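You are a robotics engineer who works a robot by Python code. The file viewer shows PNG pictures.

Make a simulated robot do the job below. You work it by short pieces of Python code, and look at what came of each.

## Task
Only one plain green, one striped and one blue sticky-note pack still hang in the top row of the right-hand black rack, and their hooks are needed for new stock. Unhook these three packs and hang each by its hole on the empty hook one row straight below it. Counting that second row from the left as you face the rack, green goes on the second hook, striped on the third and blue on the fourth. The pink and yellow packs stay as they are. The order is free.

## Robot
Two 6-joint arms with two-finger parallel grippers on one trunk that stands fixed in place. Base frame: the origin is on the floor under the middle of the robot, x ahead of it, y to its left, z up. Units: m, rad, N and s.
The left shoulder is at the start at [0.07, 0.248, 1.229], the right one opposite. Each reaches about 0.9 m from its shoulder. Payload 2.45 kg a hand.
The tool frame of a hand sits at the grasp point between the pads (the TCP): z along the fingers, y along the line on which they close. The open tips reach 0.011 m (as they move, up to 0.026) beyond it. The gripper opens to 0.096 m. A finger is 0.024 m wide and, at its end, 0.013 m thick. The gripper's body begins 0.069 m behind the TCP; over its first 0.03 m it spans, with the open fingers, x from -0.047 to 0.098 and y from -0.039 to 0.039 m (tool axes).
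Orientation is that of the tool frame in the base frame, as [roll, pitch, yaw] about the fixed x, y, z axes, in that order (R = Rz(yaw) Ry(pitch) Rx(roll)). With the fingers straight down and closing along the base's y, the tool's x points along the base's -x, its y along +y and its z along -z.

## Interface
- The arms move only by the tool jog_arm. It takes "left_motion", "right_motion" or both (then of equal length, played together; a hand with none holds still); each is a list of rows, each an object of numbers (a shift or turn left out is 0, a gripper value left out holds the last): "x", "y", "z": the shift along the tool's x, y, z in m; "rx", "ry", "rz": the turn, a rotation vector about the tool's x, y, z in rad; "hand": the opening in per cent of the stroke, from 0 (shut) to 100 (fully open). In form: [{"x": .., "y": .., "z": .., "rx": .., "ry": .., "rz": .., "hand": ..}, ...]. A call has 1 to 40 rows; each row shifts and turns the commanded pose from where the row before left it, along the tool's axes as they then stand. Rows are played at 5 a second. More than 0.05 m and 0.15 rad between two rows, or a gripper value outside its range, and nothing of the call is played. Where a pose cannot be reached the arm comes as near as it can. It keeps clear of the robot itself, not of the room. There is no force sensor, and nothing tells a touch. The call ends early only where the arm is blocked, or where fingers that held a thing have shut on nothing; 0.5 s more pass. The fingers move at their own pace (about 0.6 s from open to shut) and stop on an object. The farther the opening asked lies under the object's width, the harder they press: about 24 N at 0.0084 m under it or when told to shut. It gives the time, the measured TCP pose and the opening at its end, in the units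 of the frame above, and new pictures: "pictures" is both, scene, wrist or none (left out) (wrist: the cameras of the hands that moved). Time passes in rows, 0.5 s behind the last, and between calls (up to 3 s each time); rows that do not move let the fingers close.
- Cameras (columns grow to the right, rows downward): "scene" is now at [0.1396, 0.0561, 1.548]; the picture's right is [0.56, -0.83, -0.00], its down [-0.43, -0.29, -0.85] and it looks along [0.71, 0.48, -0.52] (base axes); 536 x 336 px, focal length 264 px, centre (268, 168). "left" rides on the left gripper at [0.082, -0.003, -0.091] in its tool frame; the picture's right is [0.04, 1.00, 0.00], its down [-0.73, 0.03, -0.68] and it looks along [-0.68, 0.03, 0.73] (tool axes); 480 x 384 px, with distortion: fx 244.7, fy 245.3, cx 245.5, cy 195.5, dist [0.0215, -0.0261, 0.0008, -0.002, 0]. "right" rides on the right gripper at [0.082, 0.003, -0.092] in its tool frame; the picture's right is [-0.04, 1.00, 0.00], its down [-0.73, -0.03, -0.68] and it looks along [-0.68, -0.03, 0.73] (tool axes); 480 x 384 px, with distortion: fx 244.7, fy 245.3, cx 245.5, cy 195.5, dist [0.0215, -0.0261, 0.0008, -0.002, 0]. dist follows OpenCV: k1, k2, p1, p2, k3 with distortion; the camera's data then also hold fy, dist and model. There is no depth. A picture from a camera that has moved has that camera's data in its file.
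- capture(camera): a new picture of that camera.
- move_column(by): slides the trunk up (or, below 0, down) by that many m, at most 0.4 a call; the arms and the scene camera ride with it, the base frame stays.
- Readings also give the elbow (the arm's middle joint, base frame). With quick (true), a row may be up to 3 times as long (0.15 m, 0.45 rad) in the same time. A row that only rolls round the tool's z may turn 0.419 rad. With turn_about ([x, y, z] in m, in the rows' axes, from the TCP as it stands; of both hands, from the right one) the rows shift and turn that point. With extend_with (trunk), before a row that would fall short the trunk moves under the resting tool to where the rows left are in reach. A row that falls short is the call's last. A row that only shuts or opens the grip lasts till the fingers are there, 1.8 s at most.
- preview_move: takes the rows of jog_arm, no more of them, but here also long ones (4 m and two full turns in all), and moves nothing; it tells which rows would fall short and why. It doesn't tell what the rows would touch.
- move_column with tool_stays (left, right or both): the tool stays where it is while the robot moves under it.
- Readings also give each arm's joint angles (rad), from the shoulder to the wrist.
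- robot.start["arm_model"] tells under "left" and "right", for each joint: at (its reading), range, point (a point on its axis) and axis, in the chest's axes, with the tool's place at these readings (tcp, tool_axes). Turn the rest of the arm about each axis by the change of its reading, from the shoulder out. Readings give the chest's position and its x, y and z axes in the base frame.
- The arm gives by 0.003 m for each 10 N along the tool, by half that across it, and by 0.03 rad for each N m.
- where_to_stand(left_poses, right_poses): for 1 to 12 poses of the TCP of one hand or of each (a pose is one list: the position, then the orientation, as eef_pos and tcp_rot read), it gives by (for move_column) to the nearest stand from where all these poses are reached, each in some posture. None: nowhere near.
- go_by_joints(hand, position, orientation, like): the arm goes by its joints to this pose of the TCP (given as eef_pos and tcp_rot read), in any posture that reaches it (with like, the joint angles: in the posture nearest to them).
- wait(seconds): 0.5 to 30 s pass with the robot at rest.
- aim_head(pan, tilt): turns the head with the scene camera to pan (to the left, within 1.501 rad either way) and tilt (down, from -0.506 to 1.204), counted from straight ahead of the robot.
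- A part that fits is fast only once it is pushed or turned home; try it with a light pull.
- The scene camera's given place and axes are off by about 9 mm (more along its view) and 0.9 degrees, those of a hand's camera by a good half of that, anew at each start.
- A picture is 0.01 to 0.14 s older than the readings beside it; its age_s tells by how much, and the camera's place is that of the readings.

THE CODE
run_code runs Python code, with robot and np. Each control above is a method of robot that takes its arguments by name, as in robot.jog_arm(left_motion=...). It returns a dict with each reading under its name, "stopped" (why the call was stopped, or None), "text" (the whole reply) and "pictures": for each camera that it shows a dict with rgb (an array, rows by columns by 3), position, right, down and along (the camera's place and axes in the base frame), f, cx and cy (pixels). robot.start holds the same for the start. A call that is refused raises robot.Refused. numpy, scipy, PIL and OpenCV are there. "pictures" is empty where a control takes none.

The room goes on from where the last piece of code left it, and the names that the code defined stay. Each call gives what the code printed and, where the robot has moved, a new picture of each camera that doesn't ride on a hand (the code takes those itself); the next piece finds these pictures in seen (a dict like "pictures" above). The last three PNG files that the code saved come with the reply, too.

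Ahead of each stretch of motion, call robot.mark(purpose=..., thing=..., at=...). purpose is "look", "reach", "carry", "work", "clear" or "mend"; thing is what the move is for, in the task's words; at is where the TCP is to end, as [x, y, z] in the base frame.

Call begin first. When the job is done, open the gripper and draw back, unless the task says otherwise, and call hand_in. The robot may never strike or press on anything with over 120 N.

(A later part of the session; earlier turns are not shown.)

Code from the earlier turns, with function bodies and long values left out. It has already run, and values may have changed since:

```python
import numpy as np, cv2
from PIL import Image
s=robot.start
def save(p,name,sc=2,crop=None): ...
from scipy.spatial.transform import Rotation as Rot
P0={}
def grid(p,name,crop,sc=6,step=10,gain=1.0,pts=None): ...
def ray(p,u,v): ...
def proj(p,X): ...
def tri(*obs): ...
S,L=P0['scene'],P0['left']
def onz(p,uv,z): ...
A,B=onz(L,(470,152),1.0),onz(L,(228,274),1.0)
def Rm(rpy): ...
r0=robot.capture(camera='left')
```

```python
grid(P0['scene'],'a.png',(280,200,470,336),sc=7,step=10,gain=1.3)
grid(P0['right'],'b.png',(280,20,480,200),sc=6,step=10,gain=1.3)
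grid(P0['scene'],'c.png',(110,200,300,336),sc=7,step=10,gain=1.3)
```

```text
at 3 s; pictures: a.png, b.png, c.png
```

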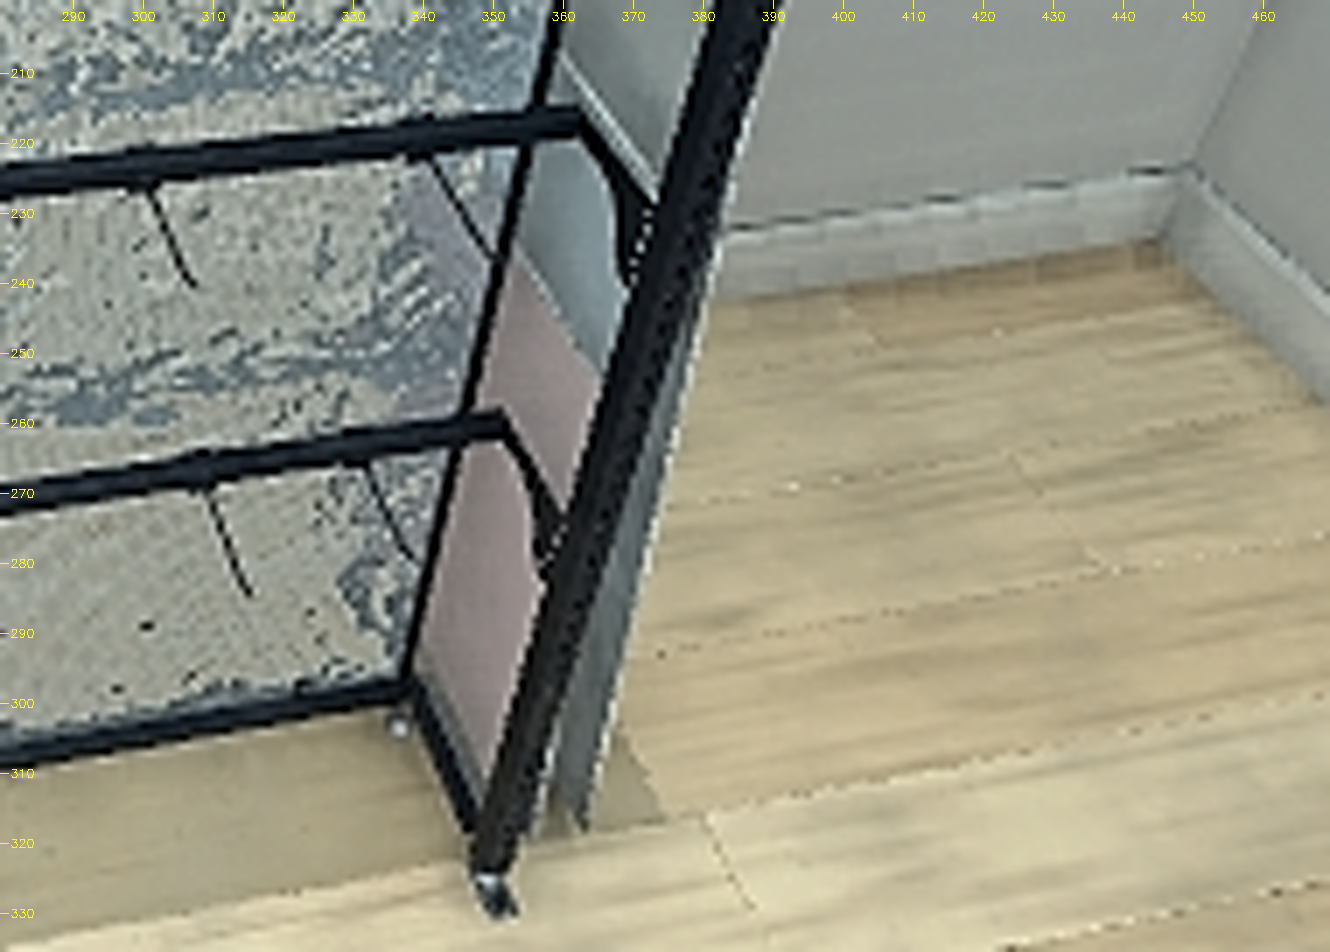

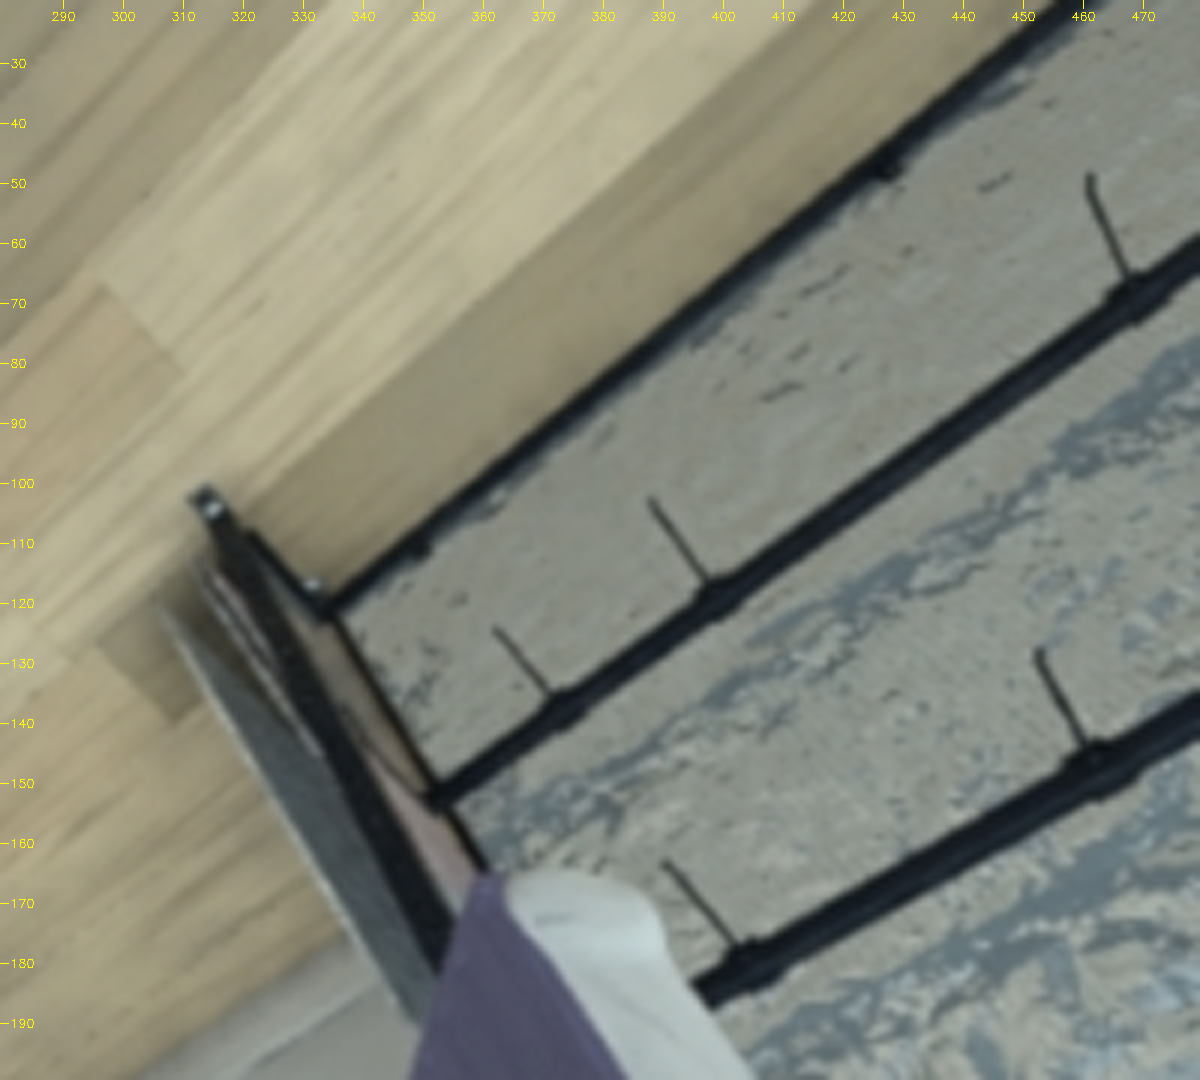

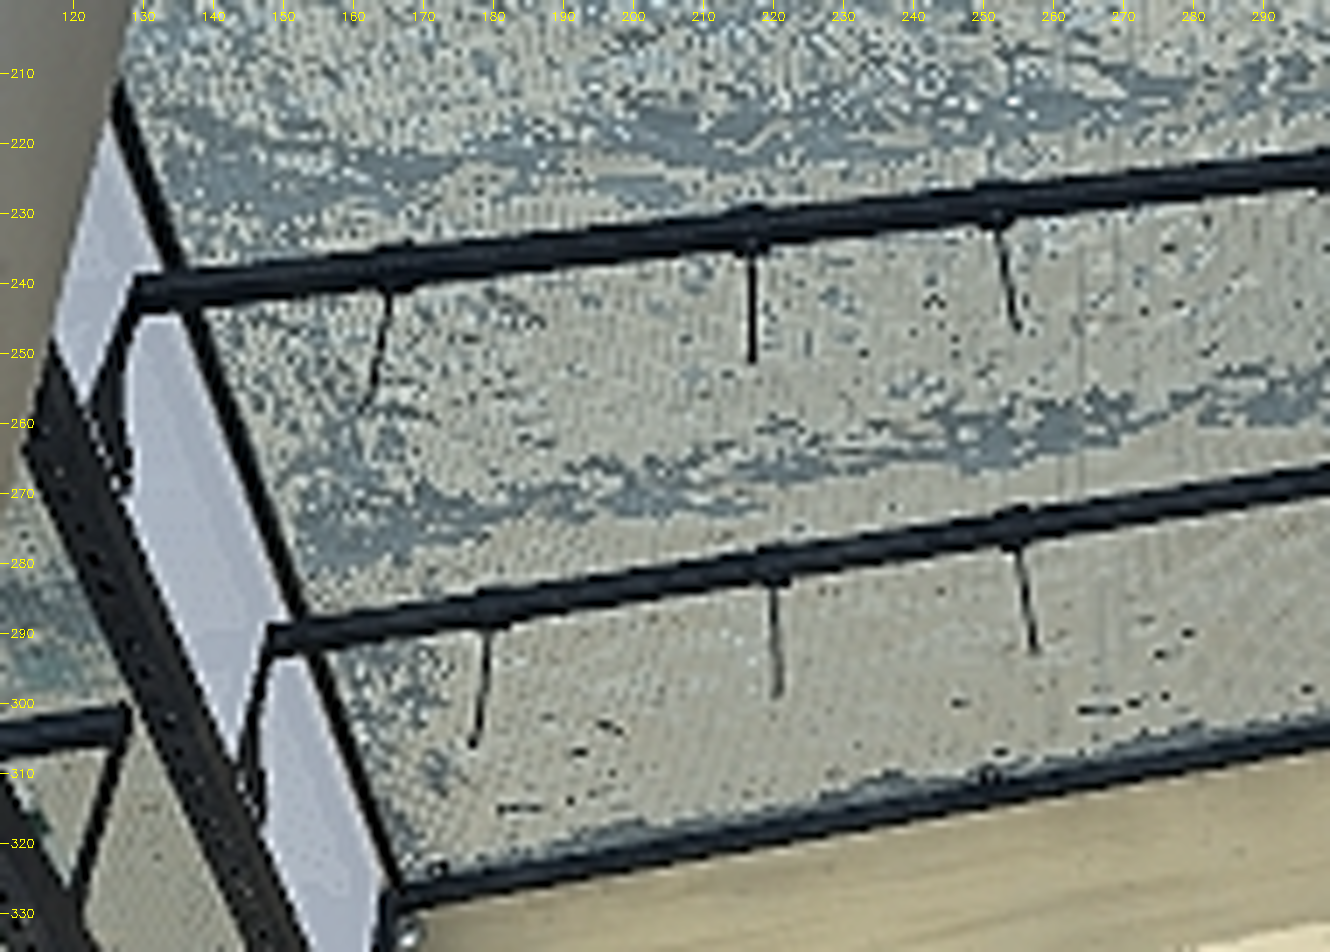

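```python
from scipy.optimize import least_squares
PAR={};PRI={}
def par(n,v,sig=None):
    PAR[n]=v
    if sig is not None: PRI[n]=(v,sig)
for c,sp,sr in [('scene',0.009,0.016),('left',0.005,0.009),('right',0.005,0.009)]:
    for i in range(3): par(f'{c}_t{i}',0.,sp*(1.5 if i==2 else 1)); par(f'{c}_r{i}',0.,sr)
PICS={}
def addpic(name,cam,p,sp=0.0006,sr=0.002):
    PICS[name]=(cam,p)
    for i in range(3): par(f'{name}_t{i}',0.,sp); par(f'{name}_r{i}',0.,sr)
def corr(cam,p,q=None,name=None):
    q=q or PAR
    A=np.stack([p['right'],p['down'],p['along']],1)
    U,_,Vt=np.linalg.svd(A);A=U@Vt
    t=np.array([q[f'{cam}_t{i}'] for i in range(3)]);r=np.array([q[f'{cam}_r{i}'] for i in range(3)])
    if name is not None:
        t=t+np.array([q[f'{name}_t{i}'] for i in range(3)]);r=r+np.array([q[f'{name}_r{i}'] for i in range(3)])
    B=A@Rot.from_rotvec(r).as_matrix()
    o=dict(p);o['position']=np.array(p['position'])+A@t;o['right'],o['down'],o['along']=B.T
    return o
addpic('S0','scene',P0['scene']);addpic('L0','left',P0['left']);addpic('R0','right',P0['right'])
# cameras in the tool frame
TOOLCAM={}
for h in ['left','right']:
    T=np.array(s[h+'_eef_pos']);R=Rm(s[h+'_tcp_rot']);p=dict(s['pictures'][h])
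    p['position']=R.T@(p['position']-T)
    for k in['right','down','along']:p[k]=R.T@p[k]
    TOOLCAM[h]=p;print(h,p['position'],p['right'],p['down'],p['along'])
addpic('LT','left',TOOLCAM['left'],1e-5,1e-5);addpic('RT','right',TOOLCAM['right'],1e-5,1e-5)
par('th',np.radians(45))
def axes(q):
    t=q['th'];return np.array([np.sin(t),-np.cos(t),0]),np.array([np.cos(t),np.sin(t),0])
def W(u,n,z,q=None):
    U,N=axes(q or PAR);return u*U+n*N+np.array([0,0,z])
def toR(X,q=None):
    U,N=axes(q or PAR);X=np.array(X);return np.stack([X@U,X@N,X[...,2]],-1)
OBS=[]
def ob(label,fn,sig=0.7,**kw):
    for k,uv in kw.items(): OBS.append((label,k,np.array(uv,float),fn,sig))
def free(label,X0,sig=0.7,zs=None,**kw):
    for i in range(3): par(f'{label}_{i}',float(X0[i]),zs if i==2 else None)
    ob(label,lambda q:np.array([q[f'{label}_{i}'] for i in range(3)]),sig,**kw)
# gripper
par('tipx',0.011,0.002);par('tipz',0.011,0.001);par('gy',0.048,0.0004);par('basx',0.012,0.002);par('basz',-0.03);par('gy2',0.048,0.001);par('bx',0.03);par('by',0.02);par('bz',-0.069,0.005)
ob('g1',lambda q:np.array([q['tipx'],-q['gy'],q['tipz']]),1,LT=(137.3,140.5),RT=(162,174))
ob('g2',lambda q:np.array([-q['tipx'],-q['gy'],q['tipz']]),1,LT=(148.5,180.5),RT=(173,207))
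ob('g3',lambda q:np.array([q['tipx'],q['gy'],q['tipz']]),1,LT=(344,148),RT=(357.5,166.5))
ob('g4',lambda q:np.array([-q['tipx'],q['gy'],q['tipz']]),1,LT=(330.7,185.7),RT=(347,201))
ob('g5',lambda q:np.array([-q['basx'],-q['gy2'],q['basz']]),1,LT=(113.5,246.5),RT=(148,276))
ob('g6',lambda q:np.array([-q['basx'],q['gy2'],q['basz']]),1,LT=(360.5,252.7),RT=(382,270.3))
ob('g7',lambda q:np.array([q['basx'],-q['gy2'],q['basz']]),1.5,LT=(91,205),RT=(129,244))
ob('g8',lambda q:np.array([q['basx'],q['gy2'],q['basz']]),1.5,LT=(384,213.5),RT=(404,235))
ob('g9',lambda q:np.array([q['bx'],-q['by'],q['bz']]),1,LT=(164,306),RT=(207,345))
ob('g10',lambda q:np.array([q['bx'],q['by'],q['bz']]),1,LT=(311,308.5),RT=(340,342.7))
# rack
par('nbar',0.95);par('ntip',0.82);par('nbend',0.83);par('dztip',0.005,0.02);par('dzbend',0,0.02);par('uend',0.65)
for i,z in zip([1,2,3,4],[1.32,1.06,.76,.46]):
    par(f'z{i}',z)
    for j in range(1,6): par(f'u{i}{j}',-0.35+0.18*j,1.0)
tip=lambda i,j:(lambda q:W(q[f'u{i}{j}'],q['ntip'],q[f'z{i}']+q['dztip'],q))
bend=lambda i,j:(lambda q:W(q[f'u{i}{j}'],q['nbend'],q[f'z{i}']+q['dzbend'],q))
clip=lambda i,j:(lambda q:W(q[f'u{i}{j}'],q['nbar'],q[f'z{i}'],q))
end=lambda i:(lambda q:W(q['uend'],q['nbar'],q[f'z{i}'],q))
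ob('t21',tip(2,1),S0=(139,192.5));ob('b21',bend(2,1),S0=(141.5,192));ob('c21',clip(2,1),1,S0=(147.3,175.4))
ob('t22',tip(2,2),S0=(204.8,187));ob('c22',clip(2,2),1,S0=(206,170.5))
ob('t23',tip(2,3),S0=(265.6,181.4));ob('c23',clip(2,3),1,S0=(259.5,165.5))
ob('t24',tip(2,4),S0=(319,176),L0=(282,207.5));ob('b24',bend(2,4),S0=(316.5,175.7),L0=(286,208));ob('c24',clip(2,4),1,S0=(307.5,161.5),L0=(312,231))
ob('t25',tip(2,5),L0=(221.5,243.3));ob('b25',bend(2,5),S0=(365,171.3),L0=(226,243));ob('c25',clip(2,5),1,S0=(352,157.5),L0=(254,260.5))
ob('e2',end(2),1.5,S0=(377,154.5),L0=(226,275));ob('e3',end(3),1.5,S0=(362,216.8),L0=(230.5,196.5));ob('e4',end(4),1.5,S0=(351,260),L0=(234,154),R0=(352,152.5))
ob('t31',tip(3,1),S0=(161.5,257.8));ob('c31',clip(3,1),1,S0=(166,238))
ob('t32',tip(3,2),S0=(217,251.3),L0=(398.6,37.5));ob('c32',clip(3,2),1,S0=(217,232.5),L0=(413,73.5))
ob('t33',tip(3,3),S0=(255,246.6),L0=(340.6,81.7));ob('c33',clip(3,3),1,S0=(251.5,229),L0=(358.8,110.3))
ob('t34',tip(3,4),S0=(307.3,240.3),L0=(275,132),R0=(452.5,127.7));ob('c34',clip(3,4),1,S0=(300,223.7),L0=(295.5,153),R0=(462.5,147.5))
ob('t35',tip(3,5),L0=(229,164),R0=(390,163));ob('c35',clip(3,5),1,S0=(339.5,219.3),L0=(252.3,182.5),R0=(405,180.5))
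ob('t41',tip(4,1),S0=(177,306));ob('c41',clip(4,1),1,S0=(179.7,286.5))
ob('t42',tip(4,2),S0=(220.7,299));ob('c42',clip(4,2),1,S0=(220,280.3),L0=(372.3,42))
ob('t43',tip(4,3),S0=(257.5,293),R0=(461,48.5));ob('c43',clip(4,3),1,S0=(254.5,275),L0=(329.3,76.7),R0=(468.7,69))
ob('t44',tip(4,4),S0=(315.3,284.7),L0=(256,105),R0=(387.7,102.5));ob('c44',clip(4,4),1,S0=(308.5,266.8),L0=(272.3,123),R0=(399,119))
ob('t45',tip(4,5),L0=(236,124.5),R0=(362,124));ob('c45',clip(4,5),1,S0=(330.5,263.3),L0=(251.3,140),R0=(373,137.5))
ob('c12',clip(1,2),1.5,S0=(200,103.8));ob('c13',clip(1,3),1.5,S0=(256.3,102.7))
free('foot',(1.1,0.1,0.04),S0=(350,326),L0=(220.3,102.3),R0=(315,104.5))
free('foot2',(1.2,0.25,0.04),S0=(336.7,303.5),L0=(240,117),R0=(331.3,116.7))
free('corner',(2,-.2,0.0),1.0,zs=0.002,S0=(445,233.7),L0=(181.3,226),R0=(255,229.7))
free('shadow',(1.3,0,0.0),1.0,zs=0.002,S0=(374.5,316.5),R0=(308.5,140))
# packs
par('pw',0.09,0.02);par('ph',0.13,0.03);par('phole',0.012,0.01)
for j in (2,3,4): par(f'pn{j}',0.87,0.05)
par('zh',1.3)
pk=lambda j,a,b:(lambda q:W(q[f'u1{j}']+a*q['pw']/2,q[f'pn{j}'],q['z1']+q['dzbend']+(q['phole'] if b==1 else (q['phole']-q['ph'] if b==-1 else 0)),q))
ob('blueBR',pk(4,1,-1),1.5,S0=(315.8,140.3),L0=(307.5,264.5));ob('blueBL',pk(4,-1,-1),1.5,S0=(293,141.3),L0=(349,248.5))
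ob('strBL',pk(3,-1,-1),1.5,S0=(248,143.7),L0=(447,208.5));ob('strTR',pk(3,1,1),1.5,S0=(272.7,105.3),L0=(435,315.5));ob('strH',pk(3,0,0),1.5,S0=(259.3,109.5),L0=(468.5,295.5))
ob('strTL',pk(3,-1,1),1.5,S0=(245.3,106.8));ob('strBR',pk(3,1,-1),1.5,S0=(272.3,141.3))
ob('gTL',pk(2,-1,1),1.5,S0=(185.3,107.6));ob('gTR',pk(2,1,1),1.5,S0=(214.5,106.3));ob('gBL',pk(2,-1,-1),1.5,S0=(192,145.3));ob('gBR',pk(2,1,-1),1.5,S0=(217.7,143.2));ob('gH',pk(2,0,0),1.5,S0=(200,110.5))
def solve(verbose=True,show=None):
    names=list(PAR);x0=np.array([PAR[n] for n in names])
    def res(x,lab=False):
        q=dict(zip(names,x));out=[];C={n:corr(c,p,q,n) for n,(c,p) in PICS.items()}
        groups={}
        for i,o in enumerate(OBS): groups.setdefault(o[1],[]).append(i)
        E=np.zeros((len(OBS),2))
        for k,idx in groups.items():
            E[idx]=proj(C[k],np.array([OBS[i][3](q) for i in idx]))-np.array([OBS[i][2] for i in idx])
        if lab: return E
        return np.concatenate([(E/np.array([o[4] for o in OBS])[:,None]).ravel(),[(q[n]-v)/sg for n,(v,sg) in PRI.items()]])
    r=least_squares(res,x0,x_scale=0.01,loss='soft_l1',f_scale=2.0)
    PAR.update(zip(names,map(float,r.x)))
    sd=np.sqrt(np.diag(np.linalg.pinv(r.jac.T@r.jac)))
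    E=res(r.x,True);print('cost',r.cost,'rms',np.sqrt((E**2).mean()))
    for o,e in zip(OBS,E):
        if np.linalg.norm(e)>2.2*o[4]: print('  big',o[0],o[1],e)
    if verbose:
        print('; '.join(f'{n}={v:.4f}±{d:.4f}' for n,v,d in zip(names,r.x,sd) if n.split('_')[0] not in PICS and (show is None or any(n.startswith(k) for k in show))))
solve();print(np.degrees(PAR['th']))
```

```text
left [ 0.0824 -0.0027 -0.0916] [ 0.0394  0.9992 -0.0004] [-0.7326  0.0286 -0.6802] [-0.6795  0.0271  0.7332]
right [ 0.0814  0.0043 -0.0907] [-0.0412  0.9991  0.0005] [-0.7315 -0.0298 -0.6812] [-0.6806 -0.0284  0.7321]
cost 94.39065532661577 rms 1.1984309894597651
  big c25 L0 [-2.5297 -0.6834]
  big t35 L0 [1.7196 1.6732]
  big t35 R0 [1.9768 2.0046]
  big t45 L0 [-1.2709 -1.3142]
  big shadow S0 [ -0.7642 -11.2739]
  big shadow R0 [-10.1913  -3.8806]
scene_t0=0.0012±0.0038; scene_r0=-0.0015±0.0054; scene_t1=0.0090±0.0045; scene_r1=-0.0139±0.0047; scene_t2=-0.0131±0.0052; scene_r2=-0.0118±0.0038; left_t0=0.0018±0.0003; left_r0=0.0030±0.0045; left_t1=0.0062±0.0009; left_r1=-0.0019±0.0026; left_t2=0.0098±0.0012; left_r2=-0.0021±0.0027; right_t0=-0.0077±0.0004; right_r0=0.0102±0.0047; right_t1=-0.0044±0.0009; right_r1=-0.0031±0.0031; right_t2=0.0025±0.0013; right_r2=0.0050±0.0026; th=0.7732±0.0047; tipx=0.0115±0.0002; tipz=0.0108±0.0010; gy=0.0479±0.0004; basx=0.0115±0.0003; basz=-0.0309±0.0011; gy2=0.0495±0.0005; bx=0.0205±0.0026; by=0.0150±0.0007; bz=-0.0672±0.0015; nbar=0.9591±0.0051; ntip=0.8505±0.0041; nbend=0.8633±0.0046; dztip=0.0061±0.0021; dzbend=-0.0026±0.0024; uend=0.6330±0.0074; z1=1.2845±0.0037; u11=-0.1700±1.0000; u12=-0.0195±0.0052; u13=0.1590±0.0039; u14=0.3058±0.0056; u15=0.5500±1.0000; z2=1.0426±0.0039; u21=-0.2340±0.0065; u22=-0.0319±0.0053; u23=0.1674±0.0050; u24=0.3534±0.0048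; u25=0.5354±0.0063; z3=0.7292±0.0061; u31=-0.2301±0.0072; u32=-0.0245±0.0057; u33=0.1249±0.0051; u34=0.3398±0.0051; u35=0.5269±0.0061; z4=0.4245±0.0089; u41=-0.2270±0.0080; u42=-0.0384±0.0069; u43=0.1296±0.0062; u44=0.4043±0.0060; u45=0.5226±0.0065; foot_0=1.0575±0.0105; foot_1=0.1248±0.0042; foot_2=0.0080±0.0195; foot2_0=1.1457±0.0120; foot2_1=0.2393±0.0051; foot2_2=-0.0044±0.0208; corner_0=2.1755±0.0164; corner_1=-0.2463±0.0079; corner_2=0.0001±0.0020; shadow_0=1.2623±0.0234; shadow_1=0.0508±0.0101; shadow_2=0.0001±0.0020; pw=0.0805±0.0024; ph=0.1242±0.0033; phole=0.0102±0.0018; pn2=0.9149±0.0118; pn3=0.8977±0.0097; pn4=0.8918±0.0097; zh=0.2246±0.0000
44.301866065389575
at 3 s; pictures: none, as the robot has not moved
```

```python
OBS[:]=[o for o in OBS if o[0]!='shadow']
for k in ['shadow_0','shadow_1','shadow_2','zh']: PAR.pop(k,None);PRI.pop(k,None)
solve(show=['scene','left','th','n','d','z','u1','u2','p'])
AM=s['arm_model']['left']
CH=np.array(s['chest position']);CA=np.array(s['chest axes']).T
def fk(q,ch=None,allp=False):
    ch=CH if ch is None else ch
    R=np.eye(3);t=np.zeros(3);pts=[]
    for i in range(7):
        a=np.array(AM['axis'][i]);p=np.array(AM['point'][i])
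        pts.append(ch+CA@(R@p+t))
        if np.linalg.norm(a)<.5: continue
        Ri=Rot.from_rotvec(a/np.linalg.norm(a)*(q[i]-AM['at'][i])).as_matrix()
        t=t+R@(p-Ri@p);R=R@Ri
    T=ch+CA@(R@np.array(AM['tcp'])+t);Rt=CA@R@np.array(AM['tool_axes']).T
    return (T,Rt,np.array(pts)) if allp else (T,Rt)
print(fk(s['left_joint angles']),Rm(s['left_tcp_rot']))
IDX=[0,1,3,4,5,6];LO=np.array(AM['range'])[IDX,0];HI=np.array(AM['range'])[IDX,1]
def ik(T,R,q0,ch=None):
    def f(x):
        q=np.zeros(7);q[IDX]=x;t,r=fk(q,ch)
        return np.concatenate([t-T,0.2*Rot.from_matrix(R.T@r).as_rotvec()])
    r=least_squares(f,np.clip(np.array(q0)[IDX],LO+1e-4,HI-1e-4),bounds=(LO,HI));q=np.zeros(7);q[IDX]=r.x
    return q,np.linalg.norm(r.fun)
def Rtool(pitch=0,yaw=0,up=True):
    t=PAR['th']+yaw;N=np.array([np.cos(t),np.sin(t),0]);Z=np.array([0,0,1.])
    z=N*np.cos(pitch)-Z*np.sin(pitch);x=Z*np.cos(pitch)+N*np.sin(pitch)
    if not up:x=-x
    return np.stack([x,np.cross(z,x),z],1)
rng=np.random.default_rng(0)
def allik(T,R,ch=None):
    out=[]
    for k in range(14):
        q0=np.array(s['left_joint angles']);q0[4:]=rng.uniform(-2,2,3)
        q,e=ik(T,R,q0,ch)
        if e<1e-3 and not any(np.abs(q-o).max()<.05 for o in out): out.append(q)
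    return out
for dz in (0,-0.13):
  for u in (-0.03,0.165,0.35):
    for n,z in ((0.76,1.23),(0.9,1.23),(0.79,0.99),(0.9,0.99)):
        print(dz,u,n,z,[np.round(q[IDX],2).tolist() for q in allik(W(u,n,z),Rtool(),CH+[0,0,dz])])
```

```text
cost 52.92148302829808 rms 0.6206953133885269
  big c25 L0 [-2.5109 -0.6985]
  big t35 L0 [1.6881 1.6746]
  big t35 R0 [1.9776 1.8993]
  big t45 L0 [-1.301  -1.3211]
  big t45 R0 [-0.8553 -1.2946]
scene_t0=-0.0000±0.0038; scene_r0=-0.0030±0.0053; scene_t1=0.0071±0.0044; scene_r1=-0.0120±0.0047; scene_t2=-0.0108±0.0052; scene_r2=-0.0116±0.0038; left_t0=0.0018±0.0003; left_r0=0.0026±0.0045; left_t1=0.0062±0.0009; left_r1=-0.0024±0.0026; left_t2=0.0097±0.0012; left_r2=-0.0020±0.0027; th=0.7729±0.0047; nbar=0.9573±0.0051; ntip=0.8491±0.0041; nbend=0.8619±0.0046; dztip=0.0061±0.0021; dzbend=-0.0025±0.0024; z1=1.2850±0.0037; u11=-0.1700±1.0000; u12=-0.0185±0.0052; u13=0.1590±0.0039; u14=0.3052±0.0056; u15=0.5500±1.0000; z2=1.0443±0.0039; u21=-0.2318±0.0065; u22=-0.0309±0.0053; u23=0.1675±0.0049; u24=0.3527±0.0048; u25=0.5339±0.0062; z3=0.7320±0.0062; z4=0.4284±0.0089; pw=0.0801±0.0024; ph=0.1237±0.0033; phole=0.0102±0.0018; pn2=0.9134±0.0117; pn3=0.8960±0.0097; pn4=0.8902±0.0097
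(array([0.5598, 0.2471, 1.325 ]), array([[-1.    ,  0.0001,  0.003 ],
       [ 0.0001,  1.    ,  0.0002],
       [-0.003 ,  0.0002, -1.    ]])) [[-1.     -0.0006 -0.002 ]
 [-0.0006  1.      0.0004]
 [ 0.002   0.0004 -1.    ]]
0 -0.03 0.76 1.23 [[2.78, 0.98, 2.29, 0.18, 1.55, 2.23]]
0 -0.03 0.9 1.23 [[2.57, 0.87, 1.79, 0.17, 1.14, 2.36]]
0 -0.03 0.79 0.99 [[1.9, 0.67, 1.93, 0.13, 1.7, 2.96]]
0 -0.03 0.9 0.99 [[1.84, 0.67, 1.54, 0.12, 1.35, 2.95]]
0 0.165 0.76 1.23 [[2.42, 0.07, 1.95, 0.77, 1.26, 2.78], [2.42, 0.07, 1.95, -2.37, -1.26, -0.36]]
0 0.165 0.9 1.23 [[2.24, 0.27, 1.47, -2.49, -1.03, -0.58], [2.24, 0.27, 1.47, 0.65, 1.03, 2.56]]
0 0.165 0.79 0.99 [[1.81, 0.11, 1.61, 0.68, 1.43, 3.0], [1.81, 0.11, 1.61, -2.47, -1.43, -0.14]]
0 0.165 0.9 0.99 [[1.7, 0.23, 1.2, -2.54, -1.16, -0.3], [1.7, 0.23, 1.2, 0.6, 1.16, 2.84]]
0 0.35 0.76 1.23 [[2.18, -0.23, 1.33, -1.92, -1.05, -0.7], [2.18, -0.23, 1.33, 1.22, 1.05, 2.44]]
0 0.35 0.9 1.23 [[1.87, -0.02, 0.66, -1.9, -0.85, -1.08], [1.87, -0.02, 0.66, 1.24, 0.85, 2.06]]
0 0.35 0.79 0.99 [[1.6, -0.15, 0.91, 1.05, 1.18, 2.56], [1.6, -0.15, 0.91, -2.09, -1.18, -0.58]]
0 0.35 0.9 0.99 []
-0.13 -0.03 0.76 1.23 []
-0.13 -0.03 0.9 1.23 [[2.82, 0.8, 1.72, -2.74, -0.96, -1.05], [2.82, 0.8, 1.72, 0.41, 0.96, 2.1]]
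-0.13 -0.03 0.79 0.99 [[2.37, 0.88, 2.14, 0.06, 1.6, 2.56]]
-0.13 -0.03 0.9 0.99 [[2.26, 0.82, 1.74, 0.08, 1.27, 2.63]]
-0.13 0.165 0.76 1.23 [[2.68, 0.07, 1.88, -2.25, -1.04, -0.64], [2.68, 0.07, 1.88, 0.9, 1.04, 2.5]]
-0.13 0.165 0.9 1.23 [[2.44, 0.26, 1.39, 0.82, 0.86, 2.29], [2.44, 0.26, 1.39, -2.32, -0.86, -0.85]]
-0.13 0.165 0.79 0.99 [[2.14, 0.13, 1.81, 0.68, 1.36, 2.88], [2.14, 0.13, 1.81, -2.46, -1.36, -0.26]]
-0.13 0.165 0.9 0.99 [[2.02, 0.26, 1.41, 0.6, 1.12, 2.73], [2.02, 0.26, 1.41, -2.55, -1.12, -0.42]]
-0.13 0.35 0.76 1.23 [[2.37, -0.22, 1.25, -1.77, -0.94, -0.99], [2.37, -0.22, 1.25, 1.38, 0.94, 2.15]]
-0.13 0.35 0.9 1.23 [[1.98, -0.02, 0.48, 1.51, 0.79, 1.67], [1.98, -0.02, 0.48, -1.63, -0.79, -1.47]]
-0.13 0.35 0.79 0.99 [[1.92, -0.17, 1.17, -2.04, -1.12, -0.62], [1.92, -0.17, 1.17, 1.1, 1.12, 2.53]]
-0.13 0.35 0.9 0.99 [[1.65, -0.02, 0.53, -1.98, -0.89, -0.97], [1.65, -0.02, 0.53, 1.16, 0.89, 2.17]]
at 3 s; pictures: none, as the robot has not moved
```

```python
qref=np.array([2.3,0.2,0,1.6,0.7,1.2,2.6])
for dz in (0,-0.04,-0.07,-0.1):
  print('dz',dz)
  for u in (-0.03,0.165,0.35):
    out=[]
    for n,z in ((0.78,1.26),(0.9,1.23),(0.79,0.99),(0.9,0.99)):
        q,e=ik(W(u,n,z),Rtool(),qref,CH+[0,0,dz]);m=np.minimum(q[IDX]-LO,HI-q[IDX])
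        out.append((round(e,4),int(m.argmin()),round(m.min(),2)))
    print('  ',u,[tuple(map(float,o)) for o in out])
T1=W(0.163,0.74,1.275)
for dz in (0,-0.07):
    q1,e=ik(T1,Rtool(),qref,CH+[0,0,dz]);print(q1,e)
    q0=np.array(s['left_joint angles'])
    for a in np.linspace(0,1,7):
        T,R,pts=fk(q0+(q1-q0)*a,CH+[0,0,dz],True);print(toR(T),toR(pts[5]),toR(pts[3]))
def rpy(R): return Rot.from_matrix(R).as_euler('xyz')
print(rpy(Rtool(0.001)))
poses=[list(map(float,W(u,n,z)))+list(map(float,rpy(Rtool(0.001)))) for u in (-0.03,0.165,0.35) for n,z in ((0.78,1.26),(0.9,1.23),(0.79,0.99),(0.9,0.99))]
print(robot.where_to_stand(left_poses=poses)['text'])
```

```text
dz 0
   -0.03 [(0.0, 0.0, 0.12), (0.0, 0.0, 0.39), (0.0, 5.0, 0.04), (0.0, 5.0, 0.06)]
   0.165 [(0.0, 5.0, 0.32), (0.0, 5.0, 0.44), (0.0, 5.0, 0.0), (0.0, 5.0, 0.16)]
   0.35 [(0.0, 1.0, 0.21), (0.0, 1.0, 0.38), (0.0, 1.0, 0.25), (0.0178, 2.0, 0.15)]
dz -0.04
   -0.03 [(0.0, 0.0, 0.01), (0.0, 0.0, 0.3), (0.0, 5.0, 0.16), (0.0, 5.0, 0.14)]
   0.165 [(0.0, 5.0, 0.4), (0.0, 5.0, 0.51), (0.0, 5.0, 0.03), (0.0, 5.0, 0.19)]
   0.35 [(0.0, 1.0, 0.21), (0.0, 1.0, 0.38), (0.0, 1.0, 0.24), (0.0078, 2.0, 0.15)]
dz -0.07
   -0.03 [(0.0076, 0.0, 0.0), (0.0, 0.0, 0.24), (0.0, 5.0, 0.25), (0.0, 5.0, 0.22)]
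   0.165 [(0.0, 0.0, 0.37), (0.0, 5.0, 0.57), (0.0, 5.0, 0.05), (0.0, 5.0, 0.21)]
   0.35 [(0.0, 1.0, 0.21), (0.0, 1.0, 0.38), (0.0, 1.0, 0.24), (0.0014, 2.0, 0.15)]
dz -0.1
   -0.03 [(0.0177, 0.0, 0.0), (0.0, 0.0, 0.19), (0.0, 5.0, 0.34), (0.0, 5.0, 0.29)]
   0.165 [(0.0, 0.0, 0.32), (0.0, 0.0, 0.56), (0.0, 5.0, 0.08), (0.0, 5.0, 0.24)]
   0.35 [(0.0, 1.0, 0.21), (0.0, 1.0, 0.38), (0.0, 1.0, 0.23), (0.0, 1.0, 0.38)]
[2.546  0.0315 0.     1.9988 0.8265 1.1988 2.73  ] 4.268193899206918e-12
[0.214  0.5732 1.325 ] [0.2135 0.5727 1.5316] [-0.0037  0.3501  1.5639]
[0.2731 0.6033 1.2876] [0.214  0.5765 1.4837] [0.0022 0.3589 1.5582]
[0.3119 0.639  1.2682] [0.2106 0.5759 1.4369] [0.0079 0.3676 1.5521]
[0.3202 0.6799 1.2607] [0.2036 0.571  1.3919] [0.0134 0.3761 1.5457]
[0.2941 0.7184 1.2598] [0.1931 0.562  1.3495] [0.0189 0.3845 1.5389]
[0.2374 0.7421 1.2638] [0.1795 0.5494 1.3103] [0.0241 0.3927 1.5319]
[0.163 0.74  1.275] [0.163  0.5334 1.275 ] [0.0292 0.4008 1.5246]
[2.6866 0.03   0.     1.9507 0.897  1.0783 2.57  ] 3.475878063029334e-13
[0.214  0.5732 1.255 ] [0.2135 0.5727 1.4616] [-0.0037  0.3501  1.4939]
[0.2725 0.5993 1.2325] [0.2102 0.5725 1.4276] [-0.0031  0.3533  1.4925]
[0.3119 0.6326 1.2293] [0.2048 0.5696 1.3943] [-0.0026  0.3565  1.491 ]
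[0.3216 0.6726 1.2378] [0.1972 0.5642 1.3621] [-0.0021  0.3597  1.4895]
[0.2968 0.7118 1.2503] [0.1877 0.5562 1.3312] [-0.0016  0.3629  1.488 ]
[0.2403 0.7383 1.2625] [0.1762 0.5459 1.3021] [-0.0012  0.3661  1.4864]
[0.163 0.74  1.275] [0.163  0.5334 1.275 ] [-0.0007  0.3692  1.4848]
[ 3.1416 -1.5698  0.7729]
by: None
at 3 s; pictures: scene
```

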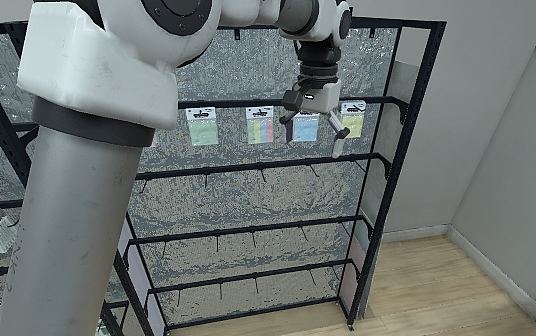

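```python
T1=W(-0.022,0.775,1.258)
q1,e=ik(T1,Rtool(),qref);print(q1,e)
q0=np.array(s['left_joint angles']);mx=0
for a in np.linspace(0,1,9):
    T,R,pts=fk(q0+(q1-q0)*a,None,True);print(toR(T),toR(pts[5]),toR(pts[3]));mx=max(mx,toR(T)[1])
fl=lambda x:[float(v) for v in x]
def snap(cam='left',n=3):
    ps=[robot.capture(camera=cam)['pictures'][cam] for i in range(n)]
    p=dict(ps[-1]);p['rgb']=np.mean([x['rgb'].astype(float) for x in ps],0).round().astype(np.uint8);return p
if e<1e-4 and mx<0.79:
    robot.mark(purpose='reach',thing='green sticky-note pack',at=fl(T1))
    r=robot.go_by_joints(hand='left',position=fl(T1),orientation=[np.pi,-np.pi/2,PAR['th']],like=fl(q1))
    print(r['text'])
    L1=snap();S1=snap('scene')
    grid(L1,'a.png',(0,0,480,384),sc=3,step=20)
```

```text
[2.8181 0.9145 0.     2.233  0.25   1.4607 2.2271] 1.1298440522562621e-11
[0.214  0.5732 1.325 ] [0.2135 0.5727 1.5316] [-0.0037  0.3501  1.5639]
[0.226  0.6224 1.3025] [0.1714 0.6008 1.5005] [-0.0374  0.3768  1.5635]
[0.2306 0.6685 1.2907] [0.132  0.6199 1.4656] [-0.0721  0.4019  1.5585]
[0.2226 0.711  1.2866] [0.096  0.63   1.4284] [-0.107   0.4251  1.5489]
[0.1991 0.7481 1.286 ] [0.0641 0.6316 1.3903] [-0.1418  0.446   1.5349]
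[0.1599 0.7764 1.2848] [0.0366 0.6253 1.353 ] [-0.1759  0.4646  1.5167]
[0.1069 0.7923 1.28  ] [0.0133 0.612  1.3177] [-0.2088  0.4806  1.4943]
[0.0446 0.7924 1.2708] [-0.0061  0.5927  1.2858] [-0.24    0.4939  1.4682]
[-0.022  0.775  1.258] [-0.022   0.5684  1.258 ] [-0.269   0.5044  1.4386]
at 3 s; pictures: none, as the robot has not moved
```

```python
body=np.array([[x,y,z] for x in(-.012,.012) for y,z in((-.061,.011),(.061,.011),(-.072,-.035),(.072,-.035))]+[[x,y,-.069] for x in(-.047,.098) for y in(-.039,.039)])
T1=W(-0.02,0.75,1.252)
q1,e=ik(T1,Rtool(),qref);print(q1,e);mx=0
for a in np.linspace(0,1,21):
    T,R=fk(q0+(q1-q0)*a);mx=max(mx,toR(T+body@R.T)[:,1].max())
print(mx)
if e<1e-4 and mx<0.815:
    robot.mark(purpose='reach',thing='green sticky-note pack',at=fl(T1))
    r=robot.go_by_joints(hand='left',position=fl(T1),orientation=[np.pi,-np.pi/2,PAR['th']],like=fl(q1))
    print(r['text'])
    L1=snap();S1=snap('scene')
    grid(L1,'a.png',(0,0,480,384),sc=3,step=20)
```

```text
[2.8132 0.8935 0.     2.3137 0.2608 1.5375 2.2642] 1.1785507602515385e-13
0.8156318916583524
at 3 s; pictures: none, as the robot has not moved
```

```python
robot.mark(purpose='reach',thing='green sticky-note pack',at=fl(T1))
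r=robot.go_by_joints(hand='left',position=fl(T1),orientation=[np.pi,-np.pi/2,PAR['th']],like=fl(q1))
print(r['text']);r1=r
L1=snap();S1=snap('scene')
grid(L1,'a.png',(0,0,480,384),sc=3,step=20)
print(toR(r['left_eef_pos']),Rot.from_matrix(Rtool().T@Rm(r['left_tcp_rot'])).as_rotvec())
```

```text
clock: 7.7
left_eef_pos: [0.523, 0.537, 1.2532]
left_tcp_rot: [-2.411, -1.565, 0.045]
left_finger_gap: 0.0959
left_joint angles: [2.833, 0.89, 0.0, 2.327, 0.276, 1.541, 2.253]
left_elbow: [0.1688, 0.5397, 1.4434]
right_eef_pos: [0.5629, -0.2465, 1.324]
right_tcp_rot: [-3.14, -0.003, -3.14]
right_finger_gap: 0.0961
right_joint angles: [2.731, 0.0, 0.0, 1.356, 0.0, -1.374, 0.0]
right_elbow: [0.2483, -0.2496, 1.56]
trunk travel left (down, up): [-0.714, 0.126]
chest position: [0.0034, 0.001, 1.2295]
chest axes: [[1.0, 0.0, -0.0031], [0.0, 1.0, -0.0012], [0.0031, 0.0012, 1.0]]
head pan, tilt: [0.59, 0.543]
[-0.0193  0.7494  1.2532] [ 0.0027 -0.0043  0.0039]
at 9 s; pictures: scene, a.png
```

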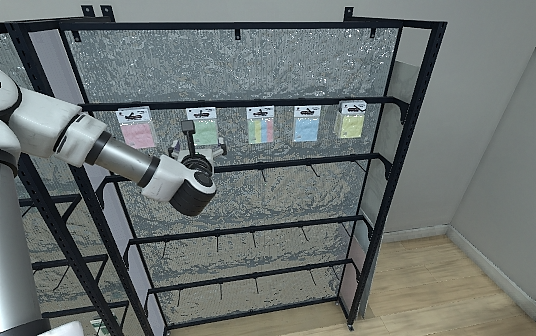

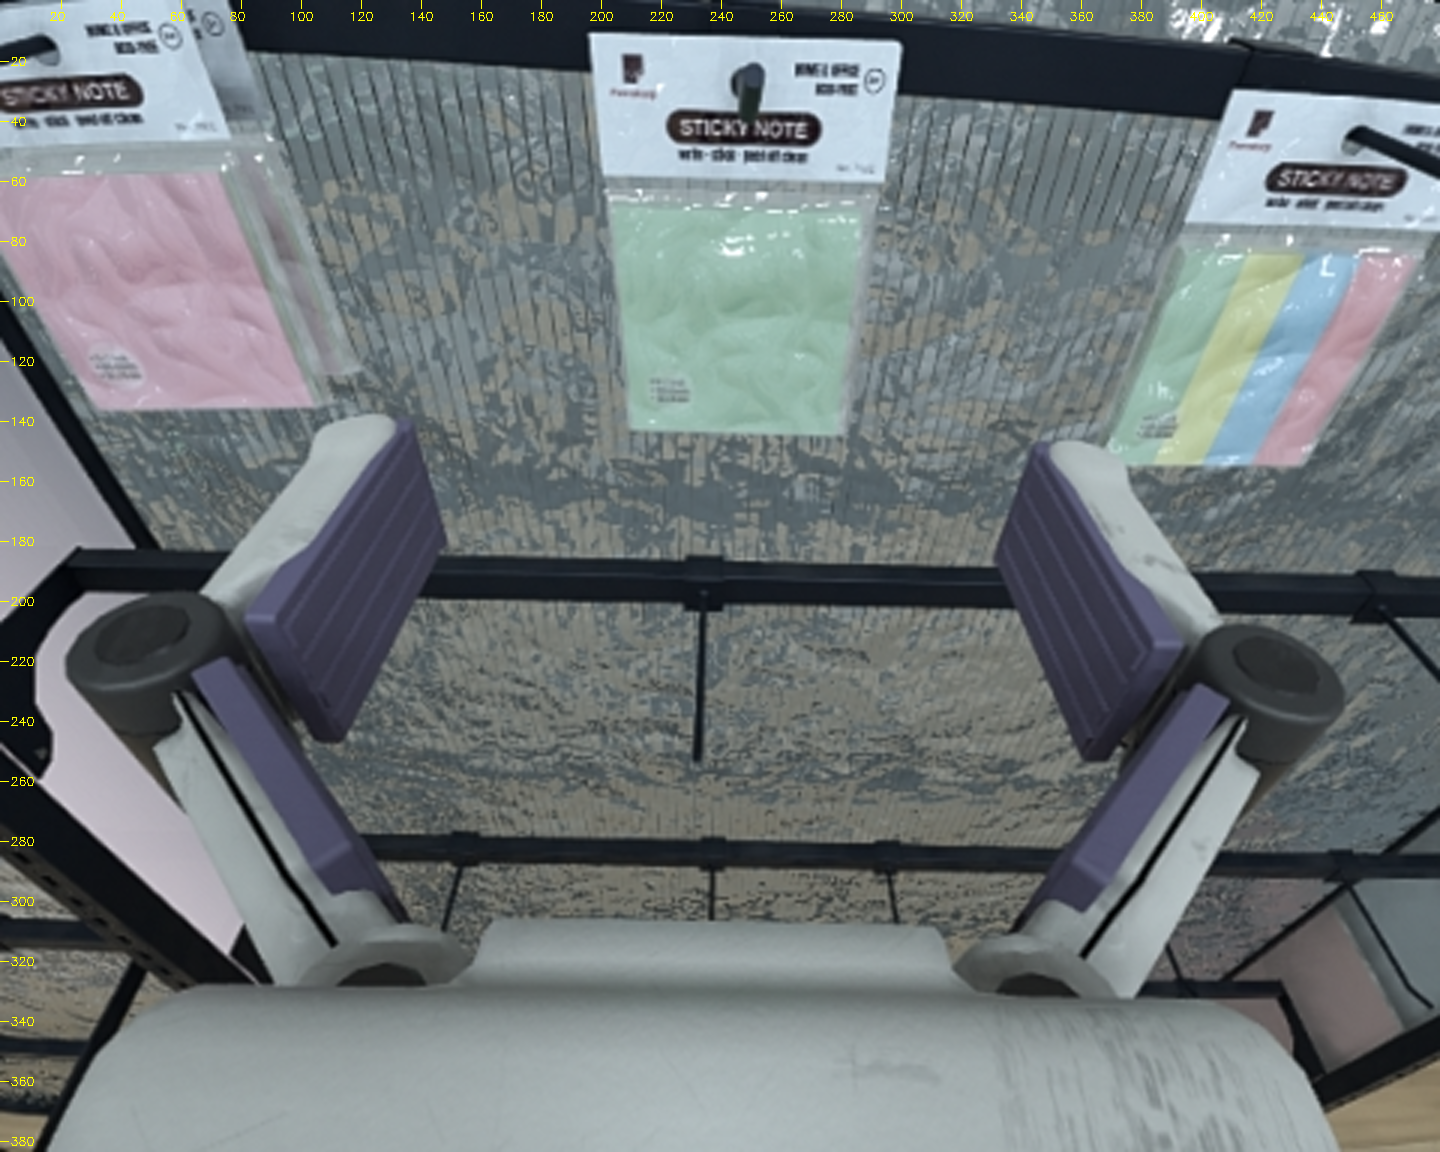

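```python
def gam(p,g=0.6):
    o=dict(p);o['rgb']=(255*(p['rgb']/255.)**g).astype(np.uint8);return o
grid(L1,'a.png',(180,0,320,155),sc=8,step=10)
grid(gam(L1),'b.png',(130,170,330,320),sc=7,step=10)
grid(gam(L1,.8),'c.png',(350,0,480,170),sc=7,step=10)
```

```text
at 9 s; pictures: a.png, b.png, c.png
```

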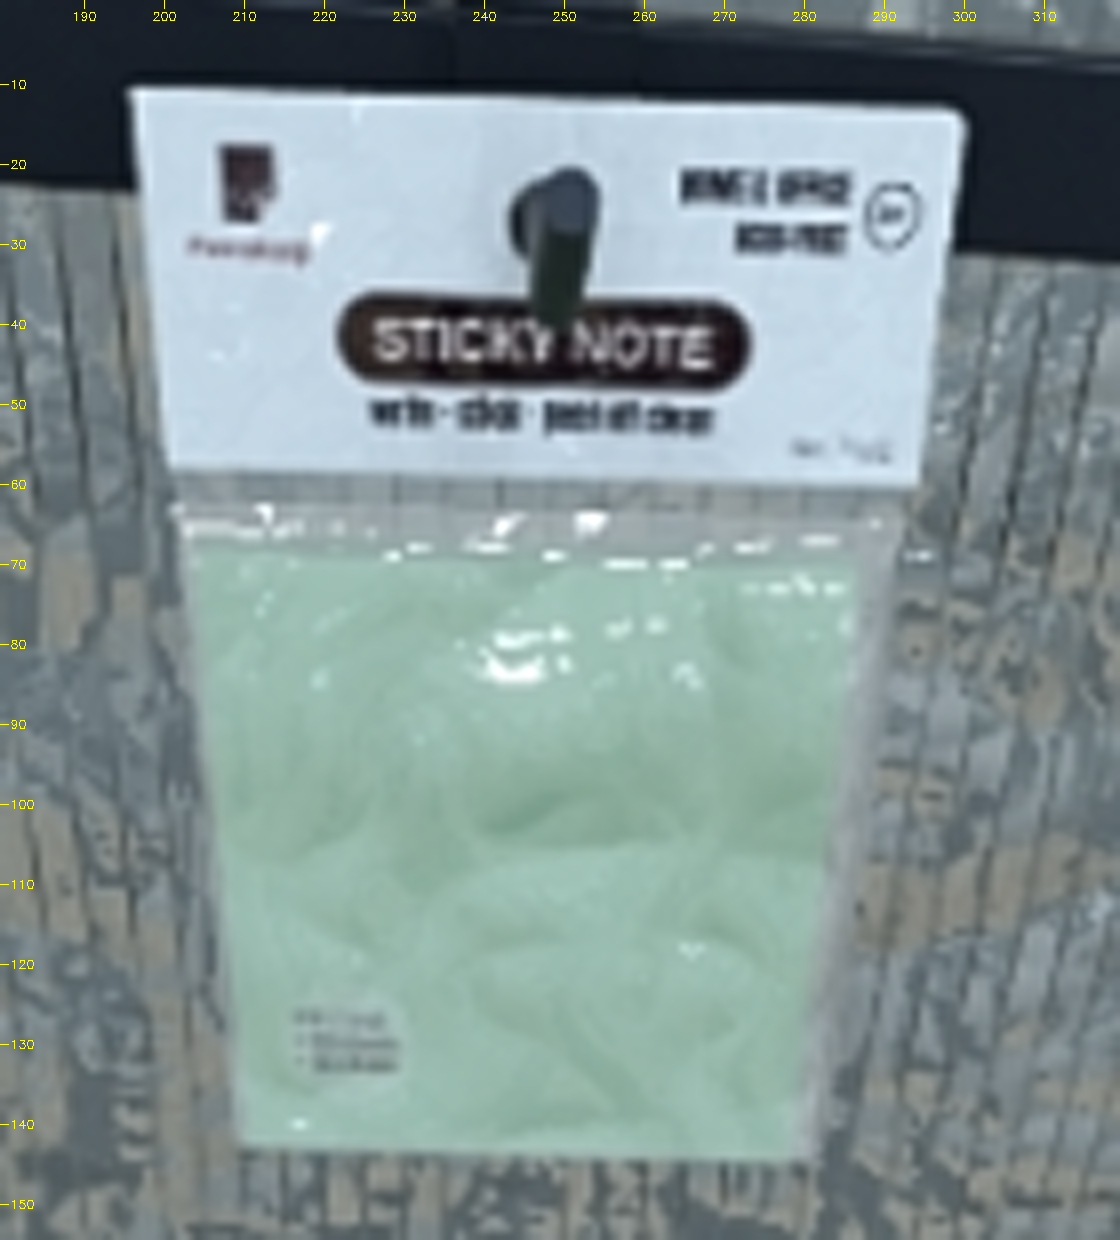

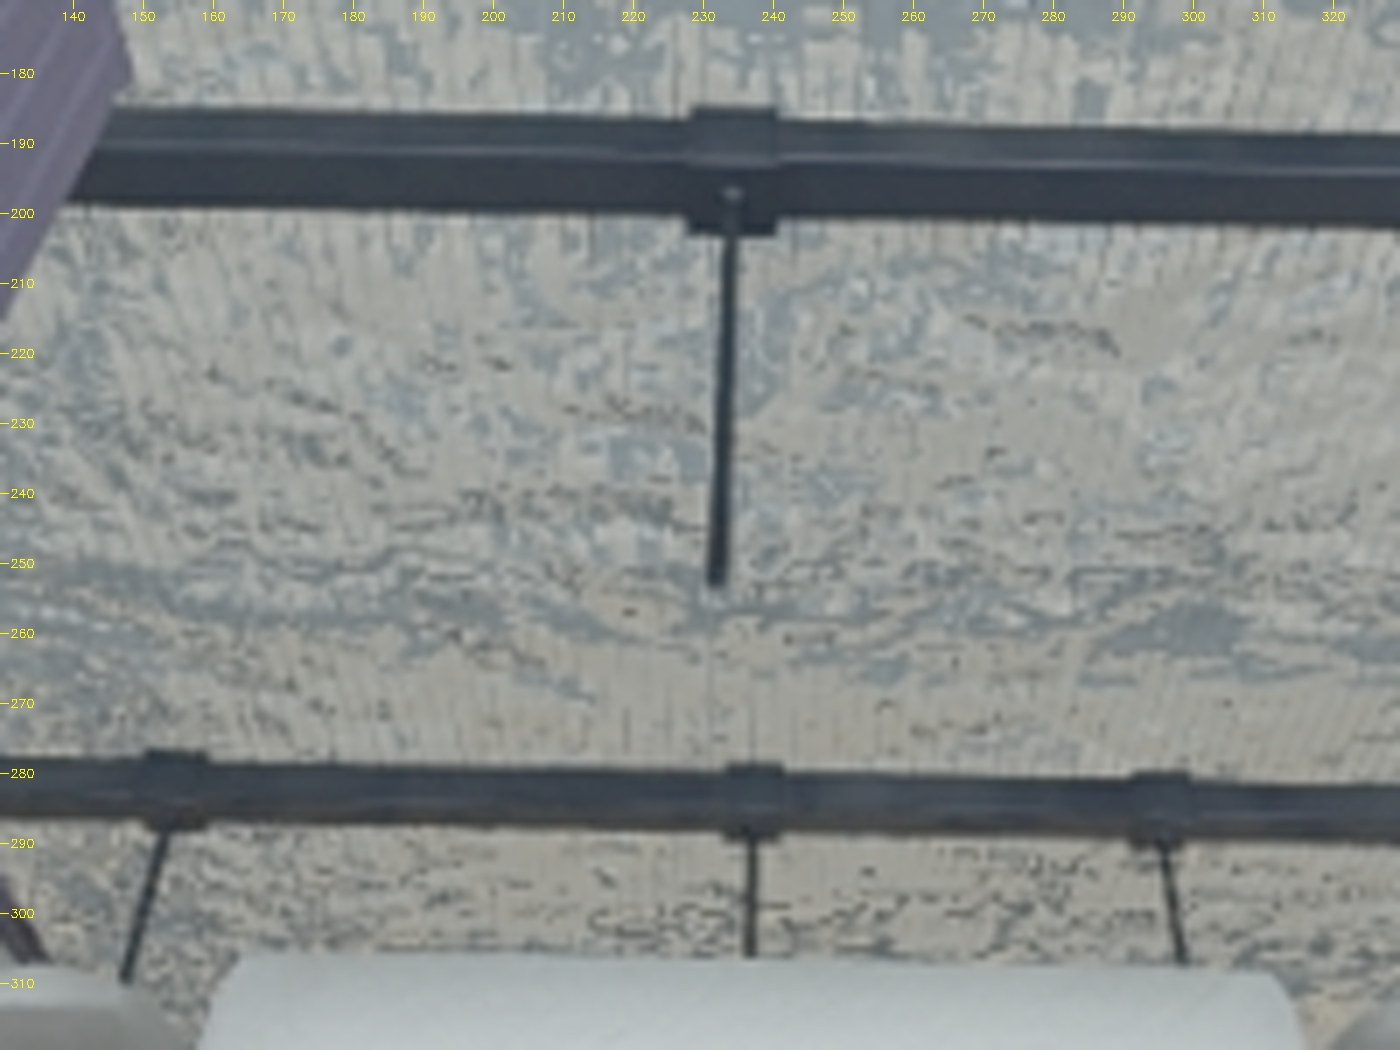

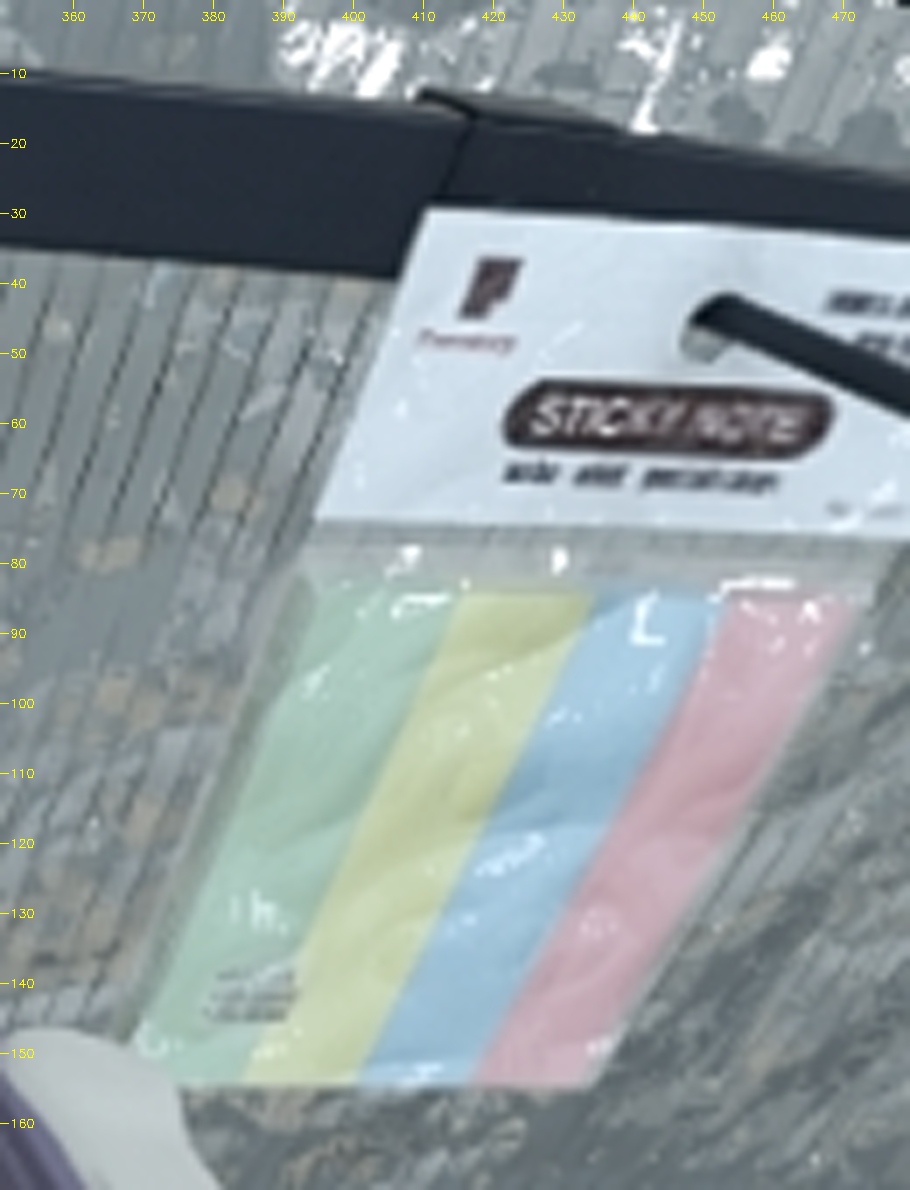

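```python
grid(gam(S1,.8),'a.png',(230,90,380,195),sc=9,step=10)
grid(gam(L1),'b.png',(360,170,480,350),sc=7,step=10)
grid(gam(S1,.8),'c.png',(100,90,250,225),sc=8,step=10)
```

```text
at 9 s; pictures: a.png, b.png, c.png
```

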